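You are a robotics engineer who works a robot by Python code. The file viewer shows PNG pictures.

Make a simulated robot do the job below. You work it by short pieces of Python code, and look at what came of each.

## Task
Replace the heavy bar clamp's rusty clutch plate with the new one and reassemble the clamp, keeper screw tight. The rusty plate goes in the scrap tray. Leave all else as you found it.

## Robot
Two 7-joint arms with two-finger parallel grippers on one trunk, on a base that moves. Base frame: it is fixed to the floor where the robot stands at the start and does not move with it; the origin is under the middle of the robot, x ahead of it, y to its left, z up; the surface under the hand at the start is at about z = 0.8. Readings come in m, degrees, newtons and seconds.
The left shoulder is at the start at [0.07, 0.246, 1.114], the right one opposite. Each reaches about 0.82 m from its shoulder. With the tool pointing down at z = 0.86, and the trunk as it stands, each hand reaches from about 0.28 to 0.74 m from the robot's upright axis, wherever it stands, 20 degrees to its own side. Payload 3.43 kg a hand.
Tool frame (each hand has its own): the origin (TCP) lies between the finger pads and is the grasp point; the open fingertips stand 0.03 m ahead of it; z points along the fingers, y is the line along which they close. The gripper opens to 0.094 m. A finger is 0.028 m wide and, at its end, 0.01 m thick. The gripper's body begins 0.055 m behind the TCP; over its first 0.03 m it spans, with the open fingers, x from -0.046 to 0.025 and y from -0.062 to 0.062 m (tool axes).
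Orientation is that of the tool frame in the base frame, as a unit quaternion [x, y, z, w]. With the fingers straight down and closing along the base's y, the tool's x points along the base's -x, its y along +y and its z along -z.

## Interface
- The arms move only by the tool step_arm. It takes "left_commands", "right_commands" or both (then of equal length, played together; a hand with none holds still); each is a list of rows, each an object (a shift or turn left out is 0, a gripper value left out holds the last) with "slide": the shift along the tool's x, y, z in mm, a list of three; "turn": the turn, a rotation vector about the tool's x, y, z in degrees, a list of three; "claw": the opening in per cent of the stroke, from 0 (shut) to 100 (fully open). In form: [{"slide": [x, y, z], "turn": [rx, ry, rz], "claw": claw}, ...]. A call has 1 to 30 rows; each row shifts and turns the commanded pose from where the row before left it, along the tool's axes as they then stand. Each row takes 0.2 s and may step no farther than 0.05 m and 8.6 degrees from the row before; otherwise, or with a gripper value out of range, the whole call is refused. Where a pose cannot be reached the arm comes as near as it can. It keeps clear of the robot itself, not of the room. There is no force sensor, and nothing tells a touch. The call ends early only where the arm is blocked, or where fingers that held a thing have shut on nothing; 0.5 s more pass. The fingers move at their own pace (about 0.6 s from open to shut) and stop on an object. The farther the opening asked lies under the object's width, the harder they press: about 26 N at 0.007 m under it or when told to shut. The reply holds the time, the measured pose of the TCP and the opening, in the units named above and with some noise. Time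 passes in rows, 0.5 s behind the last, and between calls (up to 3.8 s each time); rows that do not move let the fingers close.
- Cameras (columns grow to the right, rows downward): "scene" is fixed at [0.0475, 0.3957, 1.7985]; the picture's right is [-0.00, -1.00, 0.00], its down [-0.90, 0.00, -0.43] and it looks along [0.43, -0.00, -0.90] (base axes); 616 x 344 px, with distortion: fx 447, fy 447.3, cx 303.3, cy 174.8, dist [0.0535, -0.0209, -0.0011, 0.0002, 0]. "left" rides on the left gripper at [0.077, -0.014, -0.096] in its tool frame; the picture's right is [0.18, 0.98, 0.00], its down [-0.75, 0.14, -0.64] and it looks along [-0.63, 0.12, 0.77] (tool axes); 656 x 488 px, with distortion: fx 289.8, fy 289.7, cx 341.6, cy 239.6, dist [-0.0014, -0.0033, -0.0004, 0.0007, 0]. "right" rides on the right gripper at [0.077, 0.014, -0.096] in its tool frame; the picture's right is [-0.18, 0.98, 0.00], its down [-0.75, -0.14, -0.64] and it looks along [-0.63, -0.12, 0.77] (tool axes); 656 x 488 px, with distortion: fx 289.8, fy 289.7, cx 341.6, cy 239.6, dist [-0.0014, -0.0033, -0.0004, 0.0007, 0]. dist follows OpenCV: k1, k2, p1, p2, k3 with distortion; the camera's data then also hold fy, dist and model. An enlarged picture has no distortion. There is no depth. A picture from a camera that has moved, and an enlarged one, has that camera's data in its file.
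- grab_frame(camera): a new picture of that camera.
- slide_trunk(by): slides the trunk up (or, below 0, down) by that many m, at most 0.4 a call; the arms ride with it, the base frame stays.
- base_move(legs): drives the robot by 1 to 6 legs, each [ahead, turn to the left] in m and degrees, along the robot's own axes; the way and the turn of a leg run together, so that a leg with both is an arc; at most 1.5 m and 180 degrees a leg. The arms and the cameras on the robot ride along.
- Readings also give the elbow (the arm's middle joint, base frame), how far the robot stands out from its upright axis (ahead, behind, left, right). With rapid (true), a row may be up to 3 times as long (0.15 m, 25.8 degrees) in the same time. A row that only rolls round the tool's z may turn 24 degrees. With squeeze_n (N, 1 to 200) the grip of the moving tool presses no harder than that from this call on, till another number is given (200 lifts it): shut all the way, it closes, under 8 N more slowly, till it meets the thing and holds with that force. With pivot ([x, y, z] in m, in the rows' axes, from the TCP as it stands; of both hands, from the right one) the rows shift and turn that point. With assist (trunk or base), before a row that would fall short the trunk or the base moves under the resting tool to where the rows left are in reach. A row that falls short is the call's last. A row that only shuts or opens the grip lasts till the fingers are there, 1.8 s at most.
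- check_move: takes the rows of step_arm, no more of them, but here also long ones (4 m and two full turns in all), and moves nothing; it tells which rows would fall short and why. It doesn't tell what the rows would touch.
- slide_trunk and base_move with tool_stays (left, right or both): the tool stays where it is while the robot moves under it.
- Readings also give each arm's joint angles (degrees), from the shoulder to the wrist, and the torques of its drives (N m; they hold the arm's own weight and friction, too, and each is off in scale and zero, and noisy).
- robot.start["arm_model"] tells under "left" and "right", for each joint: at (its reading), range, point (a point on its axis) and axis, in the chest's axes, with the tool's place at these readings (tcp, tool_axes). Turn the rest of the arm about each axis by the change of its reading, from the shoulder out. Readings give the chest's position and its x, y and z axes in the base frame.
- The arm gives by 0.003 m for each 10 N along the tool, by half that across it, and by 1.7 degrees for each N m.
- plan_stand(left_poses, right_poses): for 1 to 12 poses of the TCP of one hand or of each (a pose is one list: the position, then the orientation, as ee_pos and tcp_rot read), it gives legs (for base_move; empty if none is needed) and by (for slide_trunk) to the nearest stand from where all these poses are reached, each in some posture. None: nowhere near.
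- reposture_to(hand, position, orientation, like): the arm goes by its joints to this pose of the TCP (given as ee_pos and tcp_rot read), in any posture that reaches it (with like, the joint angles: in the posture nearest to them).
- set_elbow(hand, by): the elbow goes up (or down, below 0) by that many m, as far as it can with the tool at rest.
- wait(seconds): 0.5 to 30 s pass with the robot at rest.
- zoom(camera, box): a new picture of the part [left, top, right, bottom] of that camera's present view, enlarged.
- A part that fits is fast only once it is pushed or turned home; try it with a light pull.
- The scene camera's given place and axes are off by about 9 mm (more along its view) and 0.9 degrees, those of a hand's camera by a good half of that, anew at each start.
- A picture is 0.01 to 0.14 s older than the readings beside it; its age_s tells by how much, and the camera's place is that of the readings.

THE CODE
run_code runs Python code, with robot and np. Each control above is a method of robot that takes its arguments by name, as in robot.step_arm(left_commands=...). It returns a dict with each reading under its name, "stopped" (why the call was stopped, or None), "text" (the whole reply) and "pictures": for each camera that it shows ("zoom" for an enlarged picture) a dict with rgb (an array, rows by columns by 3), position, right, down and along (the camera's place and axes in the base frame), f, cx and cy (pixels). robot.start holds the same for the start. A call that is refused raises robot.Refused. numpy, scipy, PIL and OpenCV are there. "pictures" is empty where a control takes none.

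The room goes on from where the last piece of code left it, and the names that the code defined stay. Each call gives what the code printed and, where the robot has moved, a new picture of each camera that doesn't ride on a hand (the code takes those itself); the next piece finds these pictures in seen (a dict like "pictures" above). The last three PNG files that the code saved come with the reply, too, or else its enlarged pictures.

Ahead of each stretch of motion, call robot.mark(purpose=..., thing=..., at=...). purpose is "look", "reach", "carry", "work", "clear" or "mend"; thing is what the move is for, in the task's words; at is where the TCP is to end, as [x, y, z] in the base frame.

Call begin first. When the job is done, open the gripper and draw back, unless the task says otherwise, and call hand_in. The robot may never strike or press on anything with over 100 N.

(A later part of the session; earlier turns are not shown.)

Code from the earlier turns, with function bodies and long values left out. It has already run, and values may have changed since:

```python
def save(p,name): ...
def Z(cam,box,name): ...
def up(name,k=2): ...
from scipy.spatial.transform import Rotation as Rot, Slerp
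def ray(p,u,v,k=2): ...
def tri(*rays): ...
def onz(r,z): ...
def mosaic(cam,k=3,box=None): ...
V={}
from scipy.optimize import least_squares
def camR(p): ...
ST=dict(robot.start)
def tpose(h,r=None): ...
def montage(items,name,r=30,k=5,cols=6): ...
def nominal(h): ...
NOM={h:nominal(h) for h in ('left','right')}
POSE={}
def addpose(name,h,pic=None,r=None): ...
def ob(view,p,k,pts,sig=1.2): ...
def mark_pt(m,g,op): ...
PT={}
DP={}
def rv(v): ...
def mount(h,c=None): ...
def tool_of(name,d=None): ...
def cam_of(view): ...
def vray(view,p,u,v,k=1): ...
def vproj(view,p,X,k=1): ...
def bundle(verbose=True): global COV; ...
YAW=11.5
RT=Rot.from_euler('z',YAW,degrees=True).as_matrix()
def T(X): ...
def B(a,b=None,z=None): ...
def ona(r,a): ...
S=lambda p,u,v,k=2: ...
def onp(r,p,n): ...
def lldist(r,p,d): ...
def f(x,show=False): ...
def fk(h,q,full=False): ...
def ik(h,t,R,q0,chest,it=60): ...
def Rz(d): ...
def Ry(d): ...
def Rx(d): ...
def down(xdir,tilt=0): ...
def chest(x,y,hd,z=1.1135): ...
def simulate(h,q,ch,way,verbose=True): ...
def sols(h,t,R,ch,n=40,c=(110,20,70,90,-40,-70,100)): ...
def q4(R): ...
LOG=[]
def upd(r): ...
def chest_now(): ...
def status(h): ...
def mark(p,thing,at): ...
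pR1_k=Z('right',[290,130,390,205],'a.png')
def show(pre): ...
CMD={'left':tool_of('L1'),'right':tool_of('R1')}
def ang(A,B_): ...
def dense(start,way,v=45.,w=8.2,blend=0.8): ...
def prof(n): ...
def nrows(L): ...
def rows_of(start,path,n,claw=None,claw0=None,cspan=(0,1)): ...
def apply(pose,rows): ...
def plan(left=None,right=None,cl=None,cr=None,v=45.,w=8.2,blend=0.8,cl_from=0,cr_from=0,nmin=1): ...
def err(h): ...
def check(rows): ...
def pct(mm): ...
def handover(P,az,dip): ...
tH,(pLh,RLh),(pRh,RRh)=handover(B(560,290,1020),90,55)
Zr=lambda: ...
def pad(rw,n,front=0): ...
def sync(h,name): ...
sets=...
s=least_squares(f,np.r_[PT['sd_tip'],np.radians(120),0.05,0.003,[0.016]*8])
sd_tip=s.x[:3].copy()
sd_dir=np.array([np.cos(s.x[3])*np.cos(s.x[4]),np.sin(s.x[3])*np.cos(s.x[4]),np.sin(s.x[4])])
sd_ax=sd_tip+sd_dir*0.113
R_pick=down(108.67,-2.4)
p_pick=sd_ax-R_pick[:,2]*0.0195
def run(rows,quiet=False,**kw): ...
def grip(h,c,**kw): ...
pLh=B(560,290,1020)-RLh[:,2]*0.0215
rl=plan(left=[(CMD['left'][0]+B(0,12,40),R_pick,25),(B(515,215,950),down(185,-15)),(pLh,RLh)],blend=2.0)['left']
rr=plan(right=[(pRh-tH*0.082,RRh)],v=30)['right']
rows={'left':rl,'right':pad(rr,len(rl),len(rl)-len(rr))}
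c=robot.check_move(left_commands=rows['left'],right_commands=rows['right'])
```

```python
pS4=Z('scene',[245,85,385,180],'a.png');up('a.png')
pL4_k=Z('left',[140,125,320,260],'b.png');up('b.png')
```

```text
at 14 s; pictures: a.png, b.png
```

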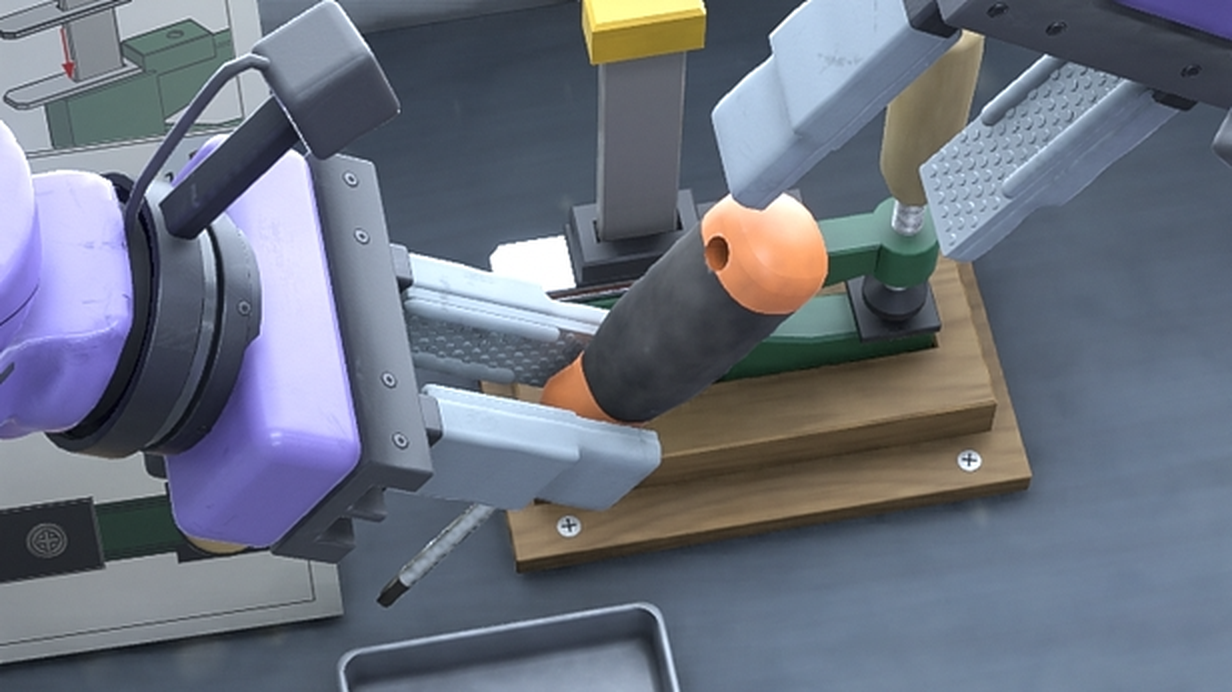

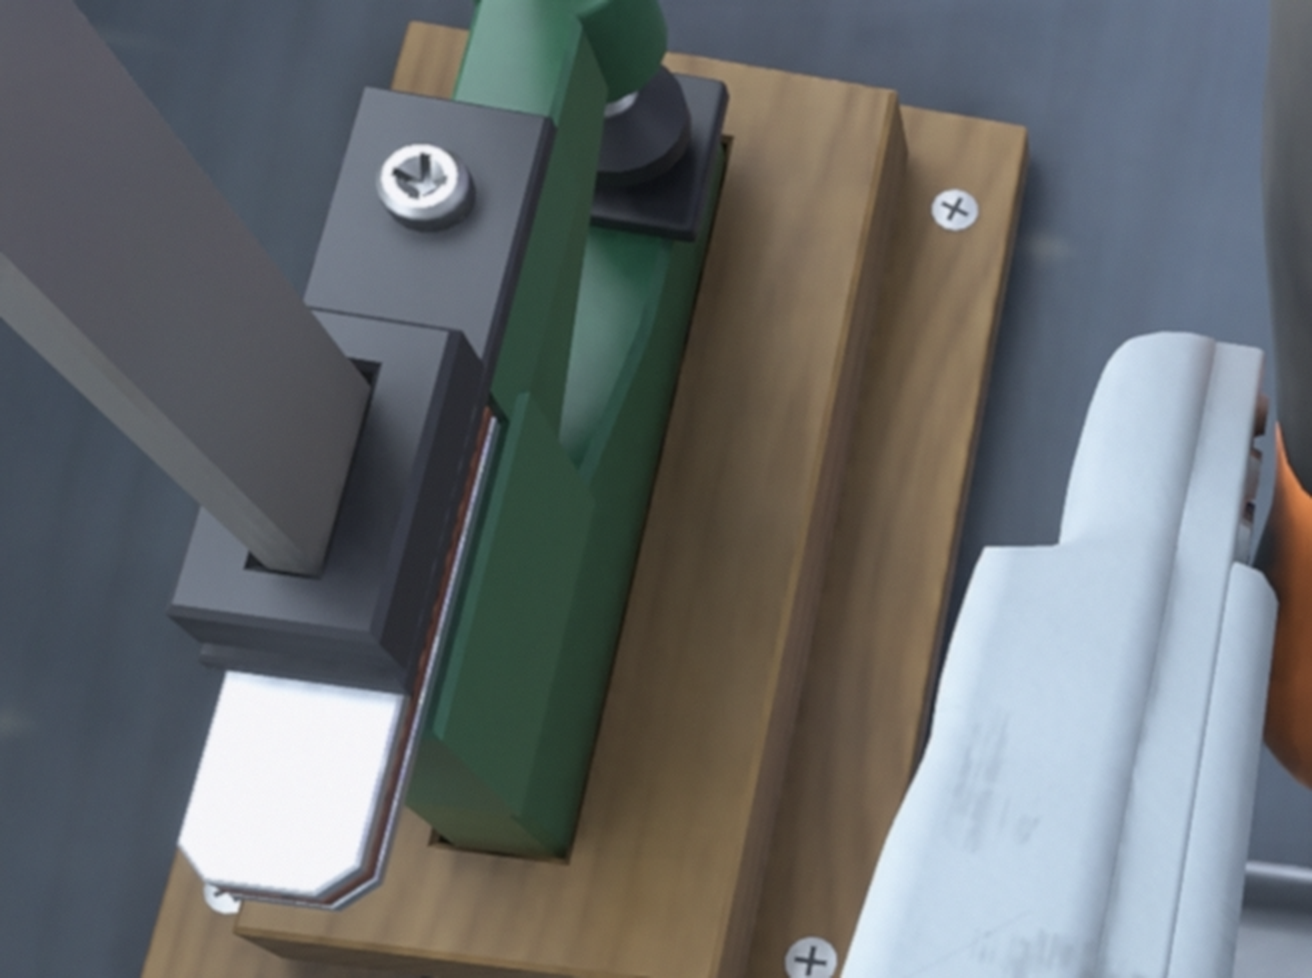

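```python
ob('L4',pL4_k,2,{'cb_s1':(954.5,209.5),'cb_s2':(811,960),'cb_nr':(1026,127),'scr':(420,178),'k_fr':(364,88),'k_nr':(547,118),'p_nl':(362,866),'p_en':(318,894),'p_ef':(204,884),'p_fl':(178,846),'ks_nr':(381,362),'ks_nl':(321,577),'ks_fl':(243,569)},2)
ob('L4',V['L4'],1,{'cb_fl':(144,790),'sd4_hole':(836,76)},1.5)
ob('R4',V['R4'],1,{'cb_s1':(145.5,575),'cb_s2':(451.5,450),'cb_nr':(81,573),'st_s1':(867.5,34),'st_s2':(726,152.5),'hole':(670,93),'st_fl':(891,143),'cap_bnr':(607,780),'cap_bnl':(694,729),'cap_tfr':(644,835),'cap_tfl':(726,781),'p_ef':(607,597),'p_en':(600,576),'@L4:s+o':(1093,92),'@L4:s+i':(1083,199),'@L4:s-i':(1063,410),'@L4:s-o':(1056,481),'hb_br':(585,355)},1.5)
ob('S',pS4,2,{'@L4:s-o':(350,178),'@L4:s-i':(362,236),'@L4:s+i':(389,379),'@L4:s+o':(401,440),'sd4_hole':(716,254),'@R4:f-+':(944,259),'@R4:f--':(918,168),'@R4:s+o':(997,9),'@R4:s+i':(1055,28),'@R4:s-i':(1191,70)},2)
bundle(); show(('sd4','scr','cap','p_','k'))
prof_s=np.array([.100,.104,.108,.114,.122,.128,.135,.143,.150,.158,.165,.18,.19,.196]);prof_r=np.array([10,12.8,13.5,13.5,12.6,13.1,14.5,15.8,16.4,16.7,16.6,16.4,17,17.1])*1e-3
def fit_sd(sil,shaft,tiprays,x0,hole=None):
    def g(x):
        p=x[:3]; d=x[3:]/np.linalg.norm(x[3:]); r=[(np.linalg.norm(x[3:])-1)]
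        for ry in sil: e,s_=lldist(ry,p,d); r.append((abs(e)-np.interp(s_,prof_s,prof_r))*0.5)
        for ry in shaft: r.append(lldist(ry,p,d)[0]*2)
        for o,e in tiprays: r+=list(np.cross(p-o,e))
        if hole is not None: r.append((hole-p)@d-0.1905)
        return np.array(r)*1e3
    s_=least_squares(g,x0); return s_.x[:3],s_.x[3:]/np.linalg.norm(s_.x[3:]),s_.fun
sil=[vray('L4',V['L4'],u,v) for u,v in [(648,62),(637,170),(622,300),(612,430),(617,550),(612,670),(937,130),(908,215),(868,350),(832,470),(770,595),(755,675)]]+[S(pS4,u,v) for u,v in [(700,224),(650,271),(608,315),(582,354),(792,314),(750,353),(700,394)]]+[vray('R4',V['R4'],u,v) for u,v in [(604,420),(617,375),(758,400),(742,356)]]
sh=[vray('L4',V['L4'],u,v) for u,v in [(665,716),(630,895)]]+[S(pS4,u,v) for u,v in [(403,582),(478,514)]]
p4,d4,fun=fit_sd(sil,sh,[S(pS4,379,605)],np.r_[B(560,290,1020)+tH*.113,-tH],PT['sd4_hole'])
print(T(p4),T(d4),fun.round(2)); tl,Rl=tool_of('L4'); print('in left tool',Rl.T@(p4+d4*.113-tl)*1e3,Rl.T@d4)
print({k:(v*[1e3,1e3,1e3,57,57,57]).round(2) for k,v in DP.items()})
for h,n in (('left','L4'),('right','R4')): print(T(tool_of(n)[0]-CMD[h][0]),np.degrees(Rot.from_matrix(tool_of(n)[1]@CMD[h][1].T).as_rotvec())@RT)
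```

```text
cost 84.0 dof 383 bad [('L2', '@L2:f+-', np.float64(2.8))]
left [ 2.68  0.29 -6.82  0.17 -0.26  0.41] +- [0.1  0.21 0.36 0.06 0.04 0.04]
right [ 3.68  0.39 10.48 -0.17  0.33 -0.5 ] +- [0.09 0.19 0.34 0.05 0.05 0.04]
scene [-0.92  7.26 -0.47  0.63 -1.09 -0.99] +- [0.73 0.79 0.71 0.05 0.04 0.04]
g [ 13.81  29.78   0.97  24.69 -64.79  21.64  39.5 ]
k_fr [692.4 197.7 909.3]; k_nr [670.1 197.6 909.4]; scr [681.3 211.2 913.3]; p_nl [671.1 296.1 905.4]; p_en [675.2 300.1 905.5]; p_ef [687.4 300.3 905.3]; p_fl [691.2 296.3 905.3]; ks_nr [677.  239.4 920.1]; ks_nl [677.1 266.9 920.3]; ks_fr [685.4 239.3 920.2]; kc_nr [670.5 234.  920.1]; kc_nl [670.6 272.1 920.1]; kc_fr [691.6 234.3 920.2]; kc_fl [691.7 272.3 920.2]; ks_fl [685.6 266.9 920.1]; cap_bnr [ 673.7  237.  1020. ]; cap_bnl [ 673.7  270.  1019.9]; cap_tnr [ 674.1  237.2 1035. ]; cap_tnl [ 674.3  270.2 1034.9]; cap_tfr [ 688.2  237.2 1034.9]; cap_tfl [ 688.2  270.3 1034.9]; sd4_hole [ 557.7  260.5 1094.7]; 
[559.4507 355.2496 928.3004] [   4.1661 -564.1007  825.6955] [-0.   -0.28 -0.12 -0.19 -0.2  -0.12 -0.45  0.13  0.13 -0.01  0.18 -0.1   0.06  0.08  0.04  0.31  0.14 -0.19  0.09  0.1  -0.08 -0.15 -0.54  0.35
 -0.43 -0.23  0.02  0.11  0.24  0.63  0.16  0.31]
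in left tool [ 0.1907  0.1562 20.8046] [ 1.     -0.0029 -0.0077]
{'L0': array([-0.2 ,  0.14,  0.18,  0.05, -0.06, -0.06]), 'R0': array([ 0.28,  0.12, -0.09, -0.02,  0.02, -0.02]), 'L1': array([ 0.05,  0.09,  0.13,  0.02, -0.04,  0.03]), 'R1': array([-0.14, -0.11,  0.05, -0.03,  0.07, -0.01]), 'L2': array([ 0.01, -0.12, -0.02, -0.01,  0.01,  0.  ]), 'R2': array([ 0.09,  0.1 ,  0.03,  0.01, -0.05,  0.02]), 'L3': array([0., 0., 0., 0., 0., 0.]), 'L4': array([ 0.06,  0.06,  0.02, -0.03,  0.  , -0.04]), 'R4': array([-0.16, -0.28, -0.29, -0.08,  0.01,  0.01])}
[0.0421 1.0912 0.9831] [-0.2203  0.002   0.1207]
[ 1.5487 -0.0555  0.6902] [-0.0515  0.1084 -0.1944]
at 14 s; pictures: none, as the robot has not moved
```

```python
sync('left','L4');sync('right','R4')
hv=PT['sd4_hole']-p4; hv-=d4*(hv@d4); hv/=np.linalg.norm(hv)
Rg=np.array([np.cross(hv,-d4),hv,-d4]).T; print(ang(Rg,RRh),T(Rg[:,0]))
Rg=Rot.from_matrix([Rg,Rg]).mean().as_matrix()
pg=p4+d4*0.168
rows=plan(right=[(pg+d4*0.055,Rg,25),(pg,Rg,20)])
c=robot.check_move(right_commands=rows['right']); print(len(rows['right']),c['text'])
if 'every row' in c['text']:
    mark('reach','screwdriver',pg)
    run(rows)
    V['R5']=mosaic('right',box=(220,0,438,320)); addpose('R5','right',V['R5']); save(V['R5'],'b.png')
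    V['L5']=mosaic('left',box=(220,0,546,162)); addpose('L5','left',V['L5']); save(V['L5'],'a.png')
    t_,R_=tool_of('R5'); print(R_.T@(pg-t_)*1e3,R_.T@d4)
```

```text
9.290929087529554 [-986.9434 -135.2702  -87.4346]
6 every row is in reach
right T [ 562.1  261.  1067. ] x [-0.987 -0.134 -0.086] z [-0.004  0.564 -0.826] open 58.1 q [139.0, 21.1, 56.7, 106.2, -34.8, -42.8, 89.4] tq [12.97, 2.03, 6.34, -5.75, -0.21, 0.6, -0.05]
   err mm [ 1.96  0.49 -0.02] deg [-0.02  0.06 -0.08] t 15.9 chest z 1.1145
[ 1.9082  0.2752 -0.1099] [ 0.0009 -0.0006 -1.    ]
at 16 s; pictures: scene, b.png, a.png
```

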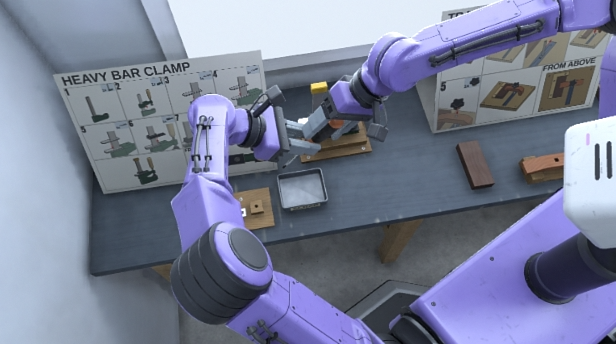

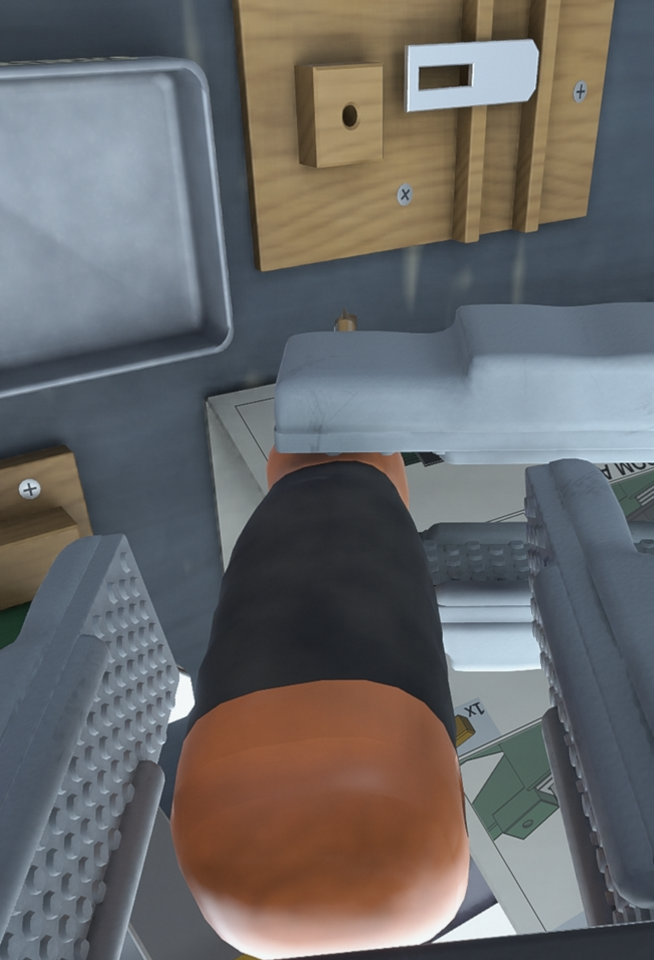

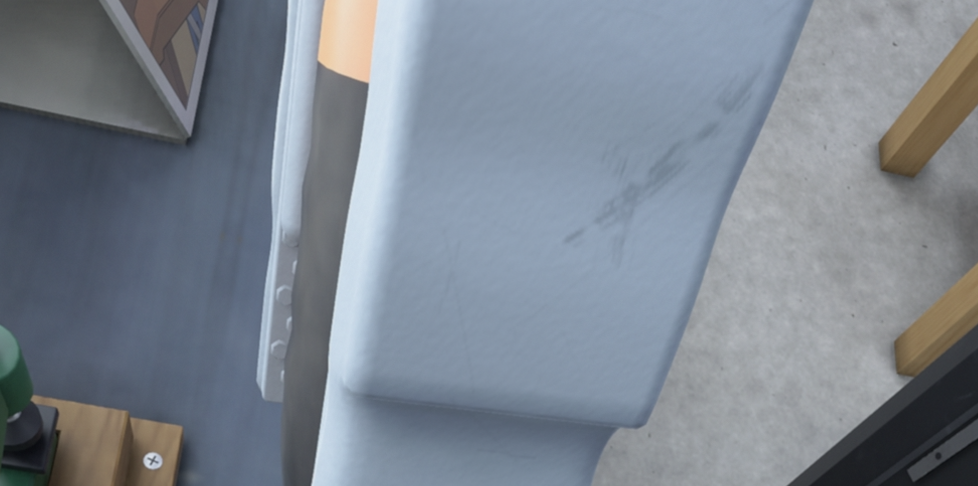

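```python
ob('R5',V['R5'],1,{'cb_s2':(29.5,489),'st_s1':(580.5,91),'st_s2':(405,194.5),'hole':(351.5,116),'st_fl':(587,215),'st_fr':(260,270),'hb_br':(208,398)},1.5)
ob('L5',V['L5'],1,{'cb_s1':(152.5,460.5),'cb_nr':(182,427)},1.5)
bundle()
tl,Rl=tool_of('L4'); SD_L=(Rl.T@(p4-tl),Rl.T@d4)
tl,Rl=tool_of('L5'); p5=tl+Rl@SD_L[0]; d5=Rl@SD_L[1]
t_,R_=tool_of('R5'); print(R_.T@(p5+d5*.168-t_)*1e3,R_.T@(p5-t_)*1e3, vproj('R5',V['R5'],p5),vproj('R5',V['R5'],t_+R_[:,2]*.168))
print(T(tool_of('L5')[0]-tool_of('L4')[0]))
for L in LOG: print(L['t'],L['chest position'],L['robot x, y, heading'],L['trunk travel left (down, up)'],np.array(L['chest axes'])[2],np.degrees(np.arctan2(L['chest axes'][0][1],L['chest axes'][0][0])).round(2))
```

```text
cost 85.6 dof 401 bad [('L2', '@L2:f+-', np.float64(2.7))]
left [ 2.68  0.27 -6.71  0.17 -0.26  0.41] +- [0.09 0.21 0.34 0.05 0.04 0.04]
right [ 3.68  0.36 10.59 -0.17  0.33 -0.5 ] +- [0.09 0.19 0.32 0.05 0.04 0.04]
scene [-0.97  7.24 -0.35  0.63 -1.08 -0.99] +- [0.72 0.78 0.69 0.05 0.04 0.04]
g [ 13.81  29.81   0.95  24.66 -64.7   21.63  39.48]
[ 2.1877  0.344  -0.0246] [  1.848    0.3513 167.9751] [350.0968 313.1687] [350.0706 320.3578]
[-0.1681  0.1812 -0.0155]
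2.3 [0.1491, 0.0473, 1.1133] [0.1448, 0.0476, 36.3] [-0.694, 0.146] [-0.0002 -0.0008  1.    ] 36.25
6.2 [0.1486, 0.0479, 1.1135] [0.1448, 0.0476, 36.4] [-0.694, 0.146] [-0.0002  0.0001  1.    ] 36.25
7.9 [0.149, 0.0478, 1.1136] [0.1448, 0.0476, 36.4] [-0.694, 0.146] [0.0002 0.     1.    ] 36.25
8.7 [0.149, 0.0477, 1.1136] [0.1448, 0.0476, 36.4] [-0.694, 0.146] [ 0.0002 -0.0001  1.    ] 36.25
14.2 [0.1481, 0.0483, 1.1122] [0.1448, 0.0476, 36.3] [-0.694, 0.146] [0.0002 0.0001 1.    ] 36.25
15.9 [0.1476, 0.0479, 1.1145] [0.1448, 0.0476, 36.3] [-0.694, 0.146] [0.0001 0.0003 1.    ] 36.25
at 16 s; pictures: none, as the robot has not moved
```

```python
sync('right','R5')
run({'right':[{'slide':[2.1,0.2,0]},{'claw':0}]})
addpose('R6','right')
HO_R=tool_of('R6'); HO_L=tool_of('L5')
if 0.028<ST['right_opening']<0.037:
    t,R=CMD['left']
    mark('clear','screwdriver',t-R[:,2]*0.06)
    run({'left':[{'claw':pct(45)}]+plan(left=[(t-R[:,2]*0.06,R,30)])['left']})
    V['R7']=mosaic('right',box=(220,0,438,320)); addpose('R7','right',V['R7']); save(V['R7'],'a.png')
    pR7=Z('right',[296,80,376,140],'b.png')
    V['L7']=mosaic('left',box=(110,0,546,320)); addpose('L7','left',V['L7']); save(V['L7'],'c.png')
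    status('right')
```

```text
right T [ 559.   259.7 1066.4] x [-0.987 -0.133 -0.089] z [-0.002  0.565 -0.825] open 30.2 q [139.4, 20.9, 56.4, 106.8, -35.2, -42.0, 89.9] tq [12.48, 1.05, 6.98, -4.72, 0.2, 0.47, -0.08]
   err mm [-1.01 -0.9  -0.51] deg [ 0.11 -0.15 -0.04] t 16.9 chest z 1.1144
left T [ 559.5  354.9 1068.3] x [-0.002 -0.573  0.819] z [-0.    -0.819 -0.573] open 45.4 q [137.0, 27.0, 24.4, 82.4, 45.9, -97.2, 97.3] tq [16.17, -2.1, 5.55, -5.7, 0.72, 0.07, 0.07]
   err mm [-0.46 -3.1   0.76] deg [ 0.19 -0.1  -0.22] t 18.4 chest z 1.1144
right T [ 558.8  259.2 1066.3] x [-0.987 -0.132 -0.087] z [-0.002  0.562 -0.827] open 30.2 q [139.4, 20.9, 56.4, 106.8, -35.0, -42.1, 89.8] tq [13.38, 2.74, 6.75, -5.79, -0.12, 0.63, -0.1]
at 18 s; pictures: scene, a.png, b.png, c.png
```

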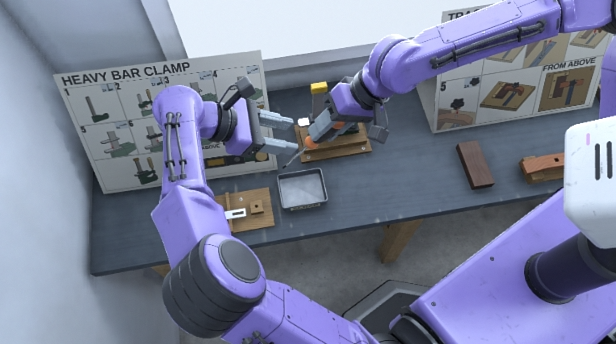

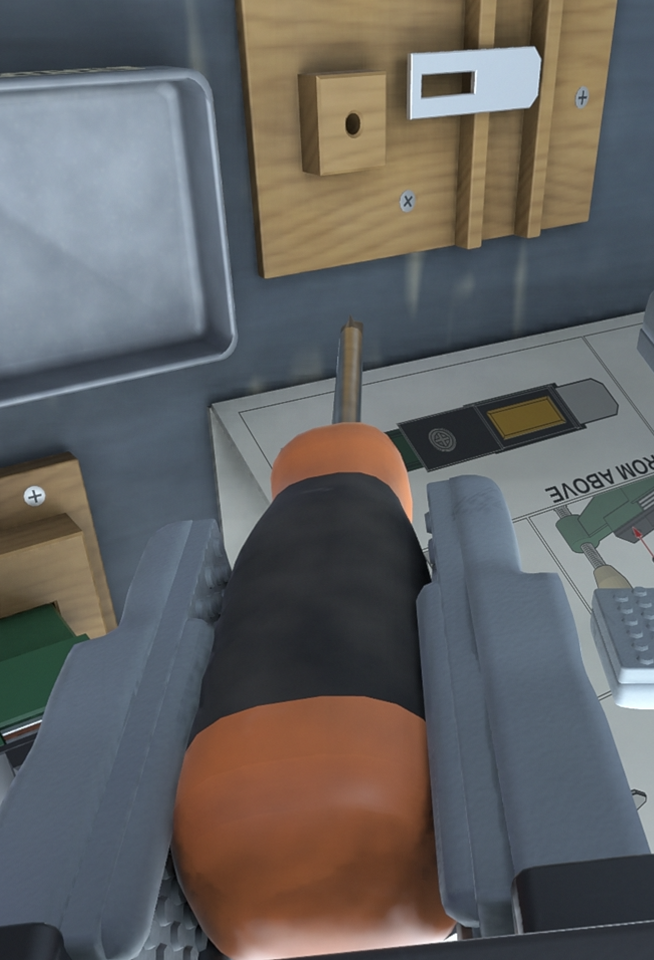

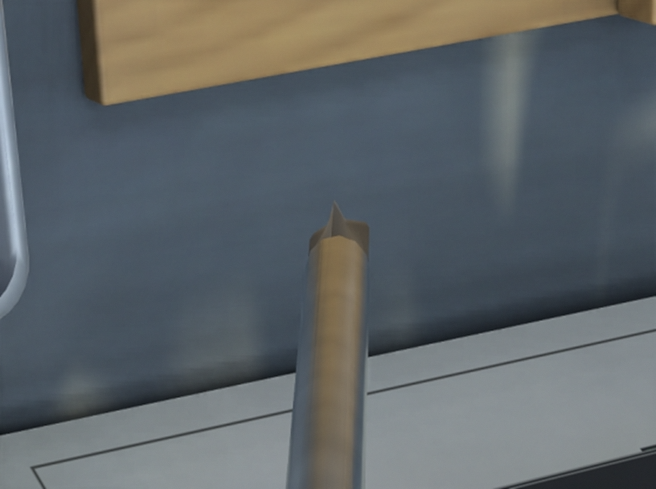

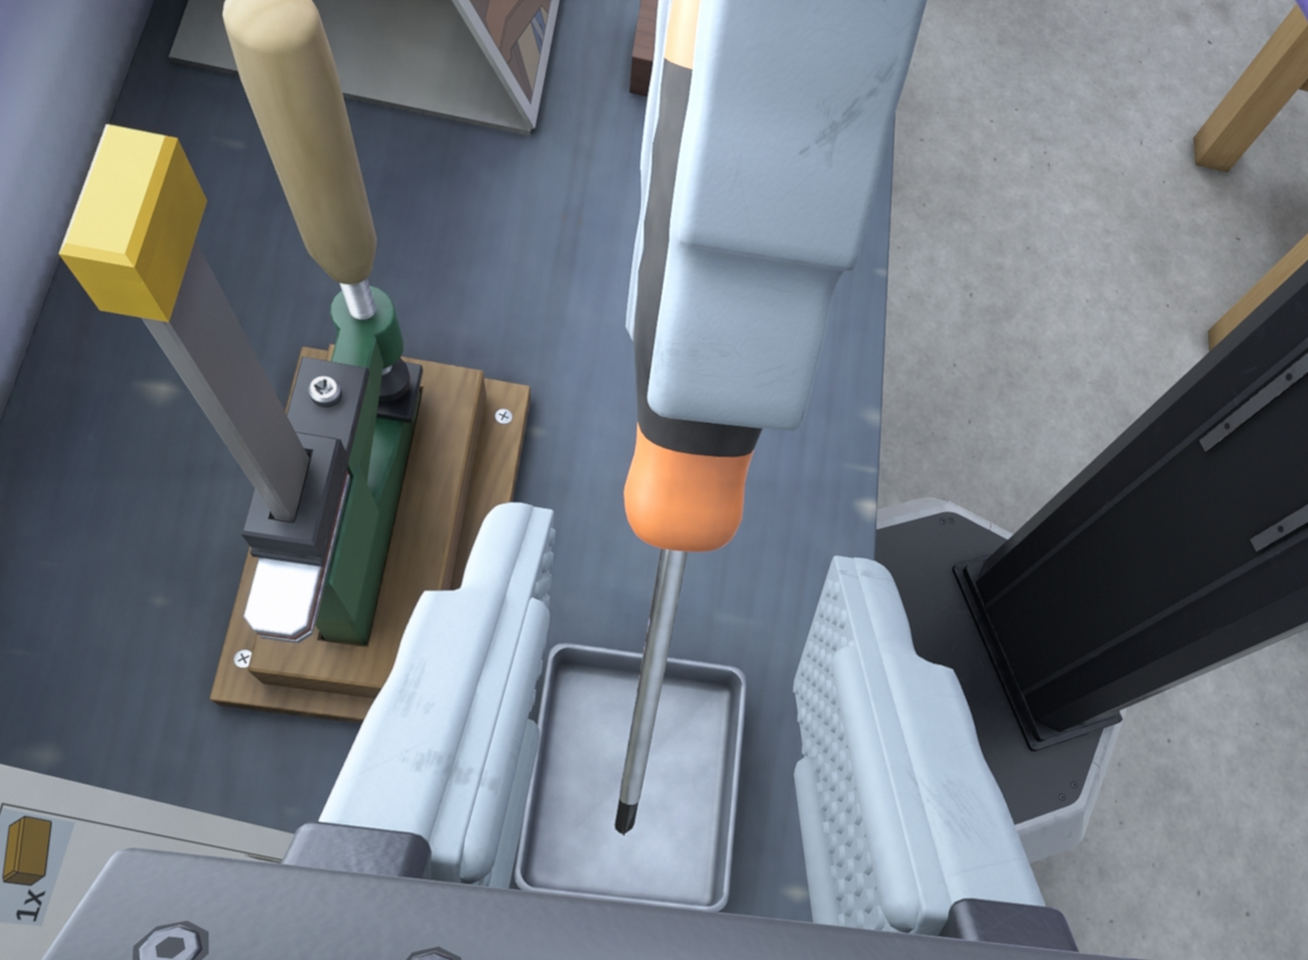

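```python
pL7=Z('left',[288,250,348,295],'a.png')
pS7=Z('scene',[268,152,318,180],'b.png')
pR7=Z('right',[317,95,357,125],'c.png')
for h,n in (('left','L7'),('right','R7')):
    pic=V[n]; R2=camR(pic)@NOM[h][1].T; print(T(pic['position']-R2@NOM[h][0]),T(tpose(h)[0]))
ob('L7',V['L7'],1,{'cb_s1':(503.5,416),'cb_nr':(530,385),'cb_fl':(211,698),'cb_fr':(301,347),'scr':(323.5,386.5),'cap_tfr':(106,125),'cap_tnr':(177,138),'cap_tfl':(59,255),'cap_tnl':(135,267),'cap_bnl':(167,322),'cap_bnr':(207,201),'k_fr':(303,358),'cb_s3':(243.5,658.5)},1.5)
ob('R7',V['R7'],1,{'cb_s2':(35,495.5),'st_s1':(582.5,97.5),'st_s2':(407.5,201),'hole':(354,123.5),'st_fl':(589,221),'st_fr':(264,277),'hb_br':(212,404),'hb_scr':(442,439)},1.5)
bundle()
```

```text
[ 559.4503  357.4185 1067.9633] [ 559.4837  354.8812 1068.3   ]
[ 559.3206  260.0588 1067.4348] [ 558.7937  259.1979 1066.3   ]
cost 91.8 dof 441 bad [('L2', '@L2:f+-', np.float64(2.7)), ('R1', 'st_fr', np.float64(2.5))]
left [ 2.68  0.24 -6.64  0.19 -0.26  0.42] +- [0.09 0.2  0.32 0.05 0.04 0.04]
right [ 3.69  0.32 10.68 -0.16  0.32 -0.51] +- [0.09 0.18 0.3  0.05 0.04 0.04]
scene [-1.09  7.2  -0.3   0.62 -1.08 -1.  ] +- [0.71 0.76 0.68 0.05 0.04 0.04]
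g [ 13.81  29.9    0.94  24.63 -64.59  21.63  39.49]
at 18 s; pictures: a.png, b.png, c.png
```

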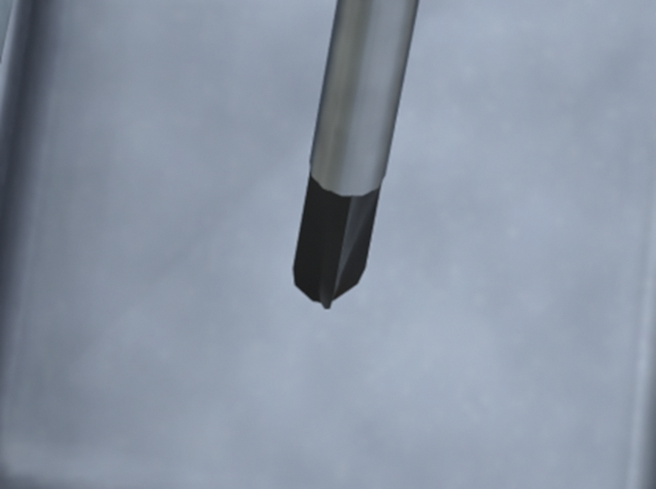

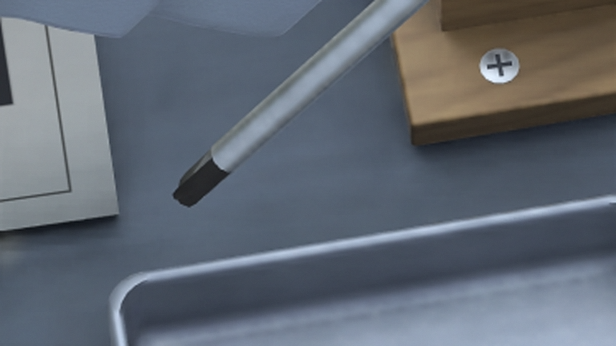

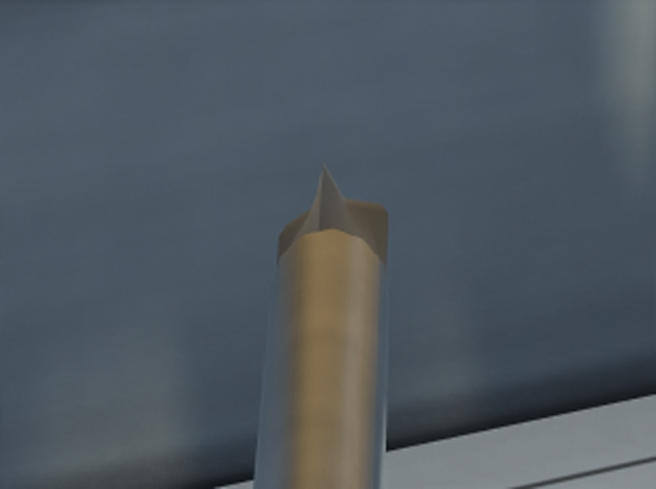

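```python
for n in POSE:
    if n in V:
        h=POSE[n]['hand']; pic=V[n]; R2=camR(pic)@NOM[h][1].T; tp=pic['position']-R2@NOM[h][0]; trd=2*POSE[n]['t']-tp; t_,R_=tool_of(n)
        print(n,'pic-est',T(tp-t_).round(2),'read-est',T(trd-t_).round(2),'rot pic-est',(np.degrees(Rot.from_matrix(R2@R_.T).as_rotvec())@RT).round(2))
t_,R_=tool_of('R7')
X,e=tri(vray('L7',pL7,325.5,305),S(pS7,176,200,1),vray('R7',pR7,331,200)); print(R_.T@(X-t_)*1e3,e)
X,e=tri(vray('L7',pL7,346,178),S(pS7,224,159,1),vray('R7',pR7,331,281)); print(R_.T@(X-t_)*1e3,e)
def intool(view,p,u,v,z,k=1):
    t_,R_=tool_of(view); o,d=vray(view,p,u,v,k); o=R_.T@(o-t_); d=R_.T@d; return onz((o,d),z)*1e3
a1=intool('R7',pR7,324,164,.165); a2=intool('R7',pR7,279,228,.165); a3=intool('R7',pR7,387,207,.165); c=(a2+a3)/2
print(a1,a2,a3,c,np.degrees(np.arctan2(*(a1-c)[1::-1])),np.degrees(np.arctan2(*(a3-c)[1::-1])))
# screw cross
for v_,p_,pts in (('R1',pR1_k,[(212,472),(286,488),(243,514),(256,446)]),('L4',pL4_k,[(392,174),(425,153)])):
    P_=[T(onz(vray(v_,p_,u,v,2),PT['scr'][2])-PT['scr']) for u,v in pts]; print([(q[:2].round(1),np.degrees(np.arctan2(q[1],q[0])).round(0)) for q in P_])
show(('scr','cap'))
```

```text
L0 pic-est [ 0.32 -0.09 -0.47] read-est [ 0.02 -0.29  0.14] rot pic-est [-0.07  0.09 -0.05]
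R0 pic-est [-0.36  0.29 -0.21] read-est [-0.29 -0.4   0.37] rot pic-est [ 0.08 -0.01 -0.03]
L1 pic-est [-0.26 -0.59  0.87] read-est [ 0.11  0.42 -1.12] rot pic-est [-0.    0.1  -0.03]
R1 pic-est [ 0.34 -0.65  0.18] read-est [ 0.01  0.78 -0.19] rot pic-est [ 0.02 -0.   -0.03]
L2 pic-est [ 0.27 -0.84 -0.36] read-est [-0.22  1.12  0.41] rot pic-est [-0.02  0.05  0.01]
R2 pic-est [ 0.13 -0.07 -0.34] read-est [-0.41  0.02  0.35] rot pic-est [ 0.05  0.13 -0.01]
L3 pic-est [ 0.81 -0.7   0.05] read-est [-0.81  0.7  -0.05] rot pic-est [ 0.05 -0.    0.08]
L4 pic-est [ 0.58  0.08 -0.14] read-est [-0.74 -0.47  0.27] rot pic-est [-0.04  0.02  0.04]
R4 pic-est [ 1.17 -0.03  0.74] read-est [-0.72  0.65 -0.07] rot pic-est [ 0.02  0.02 -0.03]
R5 pic-est [-0.07 -0.49 -0.1 ] read-est [0.01 0.3  0.03] rot pic-est [-0.05  0.07 -0.  ]
L5 pic-est [ 0.66  0.29 -0.2 ] read-est [-0.63 -0.35  0.24] rot pic-est [-0.01  0.01  0.07]
R7 pic-est [0.32 0.37 0.6 ] read-est [-0.21 -0.49 -0.54] rot pic-est [ 0.09  0.05 -0.05]
L7 pic-est [-0.05  1.5  -0.4 ] read-est [-0.02 -1.04 -0.06] rot pic-est [-0.04  0.05  0.12]
[ -0.7788   0.2617 170.5887] [0.1669 0.077  0.111 ]
[ -0.6793   0.2891 154.9022] [0.2463 0.3307 0.1436]
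[  2.5789   0.4838 165.    ] [ -0.2705  -2.5847 165.    ] [ -0.2147   3.5078 165.    ] [ -0.2426   0.4616 165.    ] 0.4510998867090544 89.47558747899785
[(array([ 0.1, -3.2]), np.float64(-88.0)), (array([-0. ,  3.3]), np.float64(91.0)), (array([3.3, 0.1]), np.float64(2.0)), (array([-3.3,  0. ]), np.float64(179.0))]
[(array([3.2, 0.1]), np.float64(2.0)), (array([ 0.1, -3.5]), np.float64(-88.0))]
scr [681.3 211.2 913.1]; cap_bnr [ 674.2  237.2 1019. ]; cap_bnl [ 674.3  270.2 1018.9]; cap_tnr [ 674.2  237.2 1034.7]; cap_tnl [ 674.2  270.2 1034.6]; cap_tfr [ 688.3  237.2 1034.6]; cap_tfl [ 688.3  270.3 1034.5];
at 18 s; pictures: none, as the robot has not moved
```

```python
import inspect
for n in POSE: POSE[n]['n']=POSE[n]['n']*np.array([(.4/.65)**2]*3+[(.1/.065)**2]*3)
_addpose=addpose
def addpose(name,h,pic=None,r=None):
    _addpose(name,h,pic,r); POSE[name]['n']=POSE[name]['n']*np.array([(.4/.65)**2]*3+[(.1/.065)**2]*3); POSE[name]['cmd']=CMD[h]
bundle()
t_,R_=tool_of('R7')
X,e=tri(vray('L7',pL7,325.5,305),S(pS7,176,200,1),vray('R7',pR7,331,200)); TIP=R_.T@(X-t_); print(TIP*1e3,e); show(('scr',))
sync('right','R7'); sync('left','L7')
SCR=PT['scr'].copy()
def at_tip(p,R): return (p-R@TIP,R)
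R0_=down(181)
rows=plan(right=[at_tip(B(600,215,935),R0_)+(30,),at_tip(SCR+[0,0,.014],R0_)+(25,),at_tip(SCR+[0,0,.004],R0_)+(6,)],blend=1.2)
c=robot.check_move(right_commands=rows['right']); print(len(rows['right']),c['text'])
ps=CMD['right']
for rw in rows['right']: ps=apply(ps,[rw]); print(T(ps[0]+ps[1]@TIP).round(0),T(ps[0]).round(0))
```

```text
cost 90.0 dof 441 bad [('L2', '@L2:f+-', np.float64(2.7)), ('R1', 'st_fr', np.float64(2.5))]
left [ 2.65  0.21 -6.43  0.19 -0.25  0.42] +- [0.09 0.21 0.36 0.05 0.04 0.04]
right [ 3.69  0.32 10.86 -0.13  0.32 -0.52] +- [0.08 0.19 0.34 0.05 0.04 0.04]
scene [-0.81  7.05 -0.09  0.61 -1.1  -1.01] +- [0.7  0.73 0.85 0.04 0.04 0.04]
g [ 13.8   29.93   0.9   24.54 -64.44  21.63  39.48]
[ -0.7233   0.2472 170.47  ] [0.106  0.0623 0.0845]
scr [681.3 211.3 912.9]; 
11 every row is in reach
[563. 344. 925.] [ 563.  256. 1070.]
[572. 319. 923.] [ 570.  247. 1077.]
[581. 287. 923.] [ 579.  237. 1086.]
[590. 254. 927.] [ 588.  227. 1095.]
[600. 224. 932.] [ 599.  217. 1103.]
[620. 214. 933.] [ 620.  214. 1103.]
[645. 213. 931.] [ 644.  213. 1101.]
[668. 212. 928.] [ 668.  212. 1099.]
[681. 211. 924.] [ 680.  211. 1094.]
[681. 211. 919.] [ 681.  211. 1090.]
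[681. 211. 917.] [ 681.  211. 1087.]
at 18 s; pictures: scene
```

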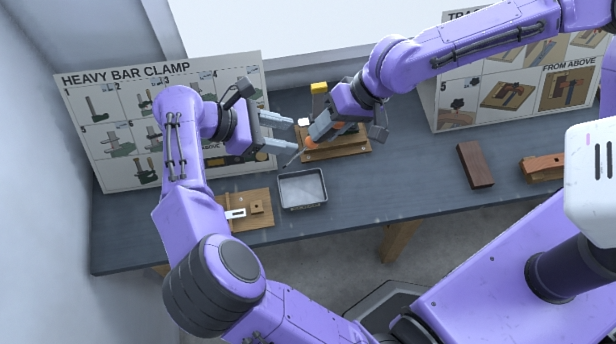

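```python
mark('carry','screwdriver',at_tip(SCR,R0_)[0])
run(rows)
def native(view,X):
    o,R=cam_of(view); c=(X-o)@R; f0,cx0,cy0=(447,303.3,174.8) if view=='S' else (289.8,341.6,239.6)
    return np.array([c[0]/c[2]*f0+cx0,c[1]/c[2]*f0+cy0]),c[2]
def zoom_at(view,X,mm=60,name=None,k=1):
    cam='scene' if view=='S' else POSE[view]['hand']; (u,v),d=native(view,X); W,H=(616,344) if view=='S' else (656,488)
    w=max(mm/1e3/d*(447 if view=='S' else 289.8),24); h=w*H/W
    l=np.clip(u-w/2,0,W-w); t=np.clip(v-h/2,0,H-h)
    p=robot.zoom(camera=cam,box=[int(round(a)) for a in (l,t,l+w,t+h)])['pictures']['zoom']
    if name:
        save(p,name)
        if k>1: up(name,k)
    return p
V['R8']=mosaic('right',box=(220,0,438,162)); addpose('R8','right',V['R8']); save(V['R8'],'a.png')
pL8=zoom_at('L7',SCR+[0,0,.004],45,'b.png')
pS8=zoom_at('S',SCR+[0,0,.004],70,'c.png')
```

```text
right T [ 679.8  211.5 1087. ] x [-1.    -0.018 -0.002] z [ 0.002 -0.    -1.   ] open 30.2 q [133.6, 5.1, 48.1, 67.2, -5.9, -98.3, 94.6] tq [17.03, 3.39, 4.73, -6.69, -0.18, 0.16, -0.07]
   err mm [-0.78  0.52 -0.41] deg [-0.01 -0.11  0.02] t 20.9 chest z 1.1143
at 21 s; pictures: scene, a.png, b.png, c.png
```

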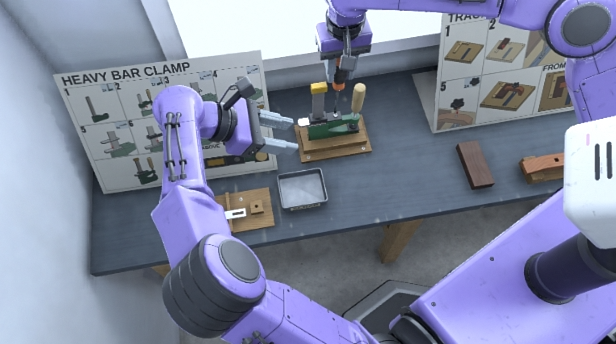

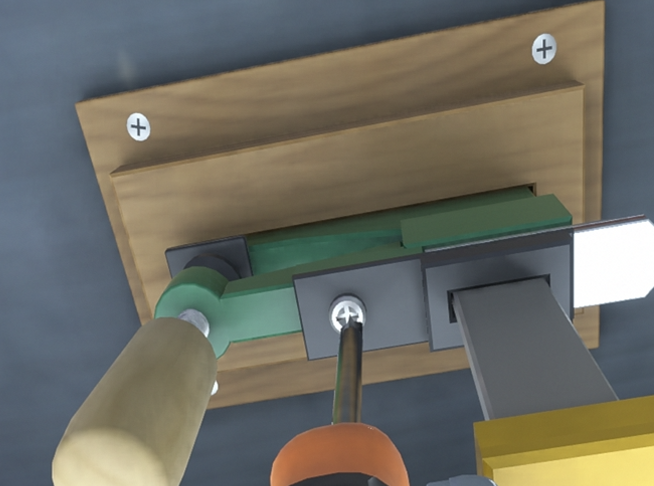

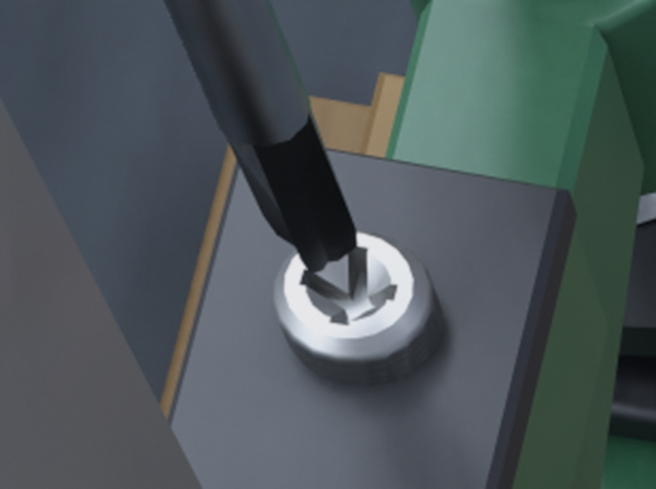

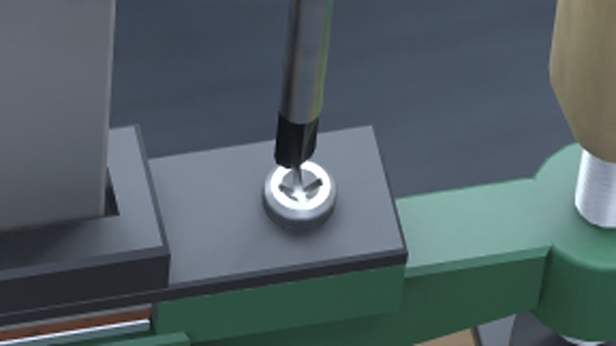

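```python
def plane(r1,r2): n=np.cross(r1[1],r2[1]); n/=np.linalg.norm(n); return n,n@r1[0]
def axis_at(pl1,pl2,z): return np.linalg.solve(np.array([pl1[0],pl2[0],[0,0,1]]),[pl1[1],pl2[1],z])
def vplane(r): n=np.cross(r[1],[0,0,1]); n/=np.linalg.norm(n); return n,n@r[0]
c,e=tri(vray('L7',pL8,349,283),S(pS8,300.5,183.5,1)); print(T(c),e)
for a_,b_ in (((222,0),(312,0)),((272,115),(301.5,105))):
    print(T(axis_at(vplane(vray('L7',pL8,*a_)),vplane(S(pS8,*b_,1)),c[2])-axis_at(vplane(vray('L7',pL8,349,283)),vplane(S(pS8,300.5,183.5,1)),c[2])))
ob('R8',V['R8'],1,{'cb_s1':(138.5,127),'cb_s2':(544,48.5),'cb_nr':(76,104),'cb_fl':(599,347),'scr':(346.5,315),'k_fr':(308,359),'k_nr':(294,279),'ks_nr':(448,290),'ks_nl':(550,274),'ks_fr':(450,323),'cap_bnr':(475,422)},1.2)
ob('L7',pL8,1,{'scr':(349,283)},2)
bundle(False); t_,R_=tool_of('R8'); print(T(t_+R_@TIP-PT['scr']),T(t_-CMD['right'][0]),T(PT['scr']))
```

```text
[681.4726 211.1285 912.9073] [0.0861 0.0861]
[-0.2943  1.068   0.    ]
[-0.349   1.1195  0.    ]
[0.2289 1.0693 3.7469] [-0.0391  0.8289 -0.1529] [681.2525 211.2199 913.0392]
at 21 s; pictures: none, as the robot has not moved
```

```python
sync('right','R8'); SCR=PT['scr'].copy()
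mark('work','keeper screw',at_tip(SCR-[0,0,.0055],R0_)[0])
run(plan(right=[at_tip(SCR+B(0.2,0,1.5),R0_)+(2,),at_tip(SCR+B(0.2,0,-5.5),R0_)+(3,)],blend=0.3))
V['R9']=mosaic('right',box=(220,0,438,162)); addpose('R9','right',V['R9']); save(V['R9'],'a.png')
pL9=zoom_at('L7',SCR+[0,0,.004],45,'b.png')
pS9=zoom_at('S',SCR+[0,0,.004],70,'c.png')
```

```text
right T [ 679.6  210.6 1079.2] x [-1.    -0.018 -0.002] z [ 0.002 -0.002 -1.   ] open 30.2 q [132.6, 5.8, 48.9, 68.0, -7.6, -97.8, 95.1] tq [16.49, 3.21, 5.05, -6.32, -0.04, 0.17, -0.1]
   err mm [-1.1  -0.33  1.19] deg [-0.12 -0.1   0.02] t 22.5 chest z 1.1125
at 23 s; pictures: scene, a.png, b.png, c.png
```

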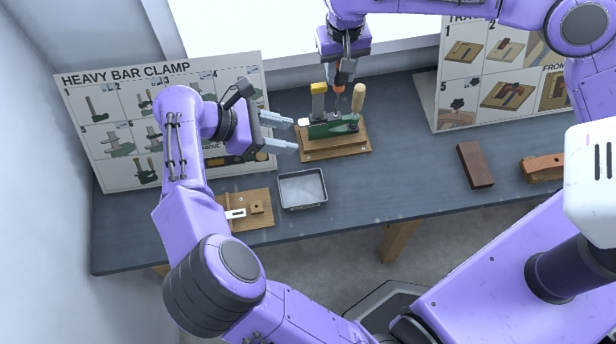

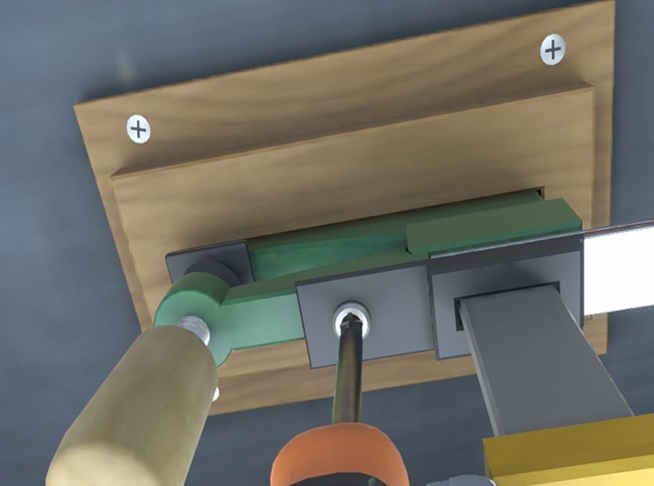

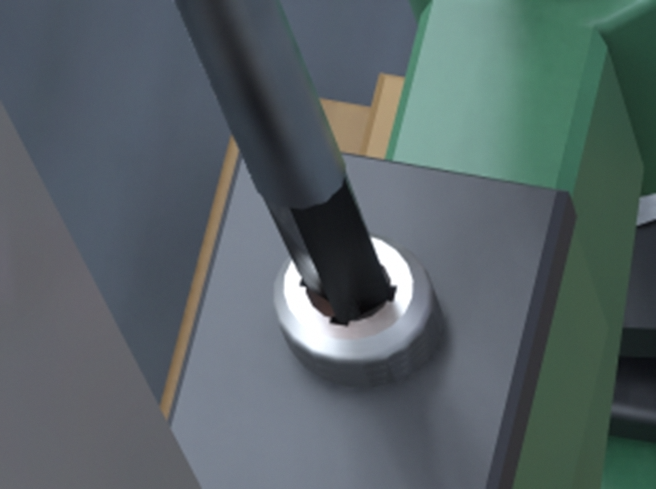

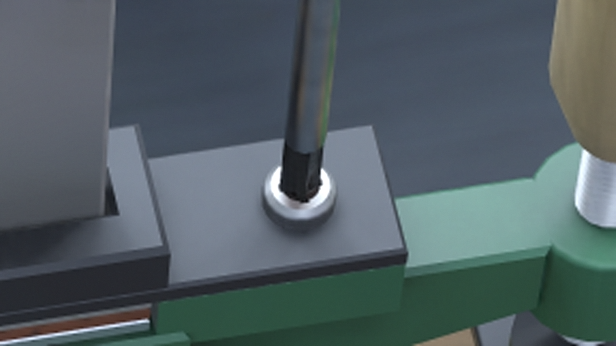

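```python
def roll(deg,dz=0,first=(8,16),last=(12,)):
    s=np.sign(deg); rem=abs(deg)-sum(first)-sum(last); n=int(np.ceil(rem/23.5))
    return [{'turn':[0,0,float(s*a)]} for a in list(first)+[rem/n]*n+list(last)]
def zof(view,p,u,v,r=0.0,c=None):
    """height where the ray passes the vertical axis c, on the near side at radius r"""
    c=SCR if c is None else c; o,d=vray(view,p,u,v); h=d[:2]/np.linalg.norm(d[:2]); s=((c-o)[:2]@h-r)/np.linalg.norm(d[:2]); return (o[2]+s*d[2])*1e3
print('joint z',zof('S',pS8,300,123,.0025),zof('S',pS9,305,152,.0025),zof('L7',pL8,283,141,.0025),zof('L7',pL9,320,206,.0025))
mark('work','keeper screw',CMD['right'][0])
run({'right':[{'slide':[-0.3,0,2]},{'slide':[-0.2,0,2]}]+roll(-250,first=(4,8,12,18))})
pR10=zoom_at('R9',SCR,45,'a.png')
pL10=zoom_at('L7',SCR+[0,0,.004],45,'b.png')
pS10=zoom_at('S',SCR+[0,0,.004],70,'c.png')
```

```text
joint z 932.7207201559224 925.4462707442342 931.842994335063 924.7753367321619
right T [ 679.3  210.3 1079.5] x [0.326 0.945 0.006] z [ 0.012  0.002 -1.   ] open 30.1 q [97.4, 13.9, 106.2, 68.5, -36.3, -140.1, -116.6] tq [14.48, -0.44, 5.38, 0.27, 0.22, 0.3, -0.15]
   err mm [-1.97 -0.67  5.49] deg [ 0.14 -0.71 -0.04] t 26.3 chest z 1.1134
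at 26 s; pictures: scene, a.png, b.png, c.png
```

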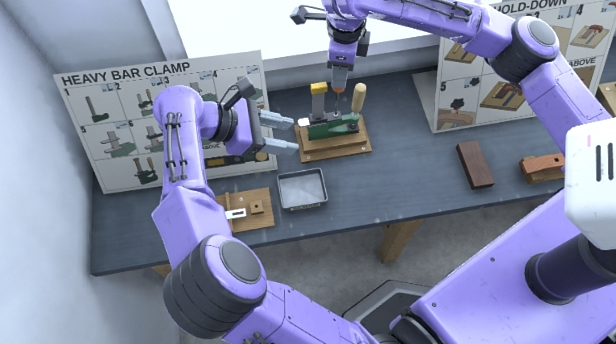

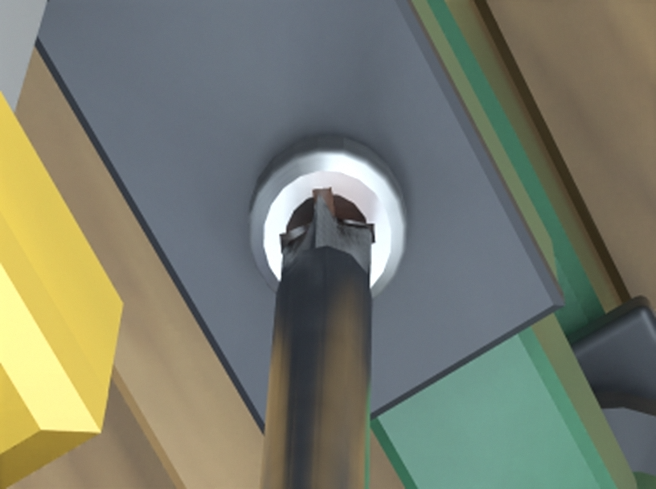

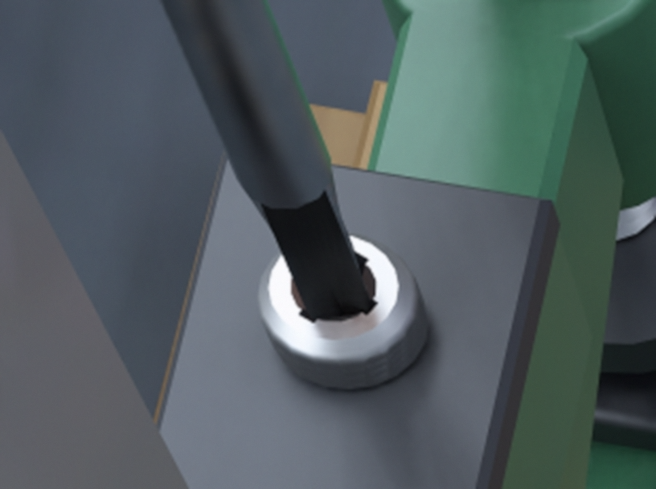

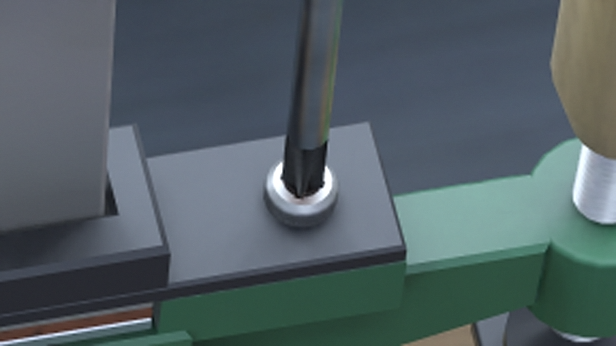

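```python
def wrow(pose,dw,turn=0):
    """row: shift dw (bench mm) and roll"""
    return {'slide':(pose[1].T@RT@np.array(dw,float)).round(4).tolist(),'turn':[0,0,turn]}
rows=[wrow(CMD['right'],[0,0,6]),wrow(CMD['right'],[0,0,7])]+roll(270,first=(14,),last=(14,))
run({'right':rows})
V['R11']=mosaic('right',box=(220,0,438,162)); addpose('R11','right',V['R11']); 
pR11=zoom_at('R9',SCR,45,'a.png')
pL11=zoom_at('L7',SCR+[0,0,.004],45,'b.png')
pS11=zoom_at('S',SCR+[0,0,.004],70,'c.png')
```

```text
right T [ 679.5  210.6 1087.7] x [-0.948  0.317  0.002] z [-0.001  0.004 -1.   ] open 30.1 q [138.0, 0.6, 39.4, 67.1, 2.6, -94.9, 108.0] tq [16.88, 4.04, 3.76, -7.57, -0.06, 0.19, -0.06]
   err mm [-1.71 -0.42  0.69] deg [0.25 0.05 0.5 ] t 29.8 chest z 1.1132
at 30 s; pictures: scene, a.png, b.png, c.png
```

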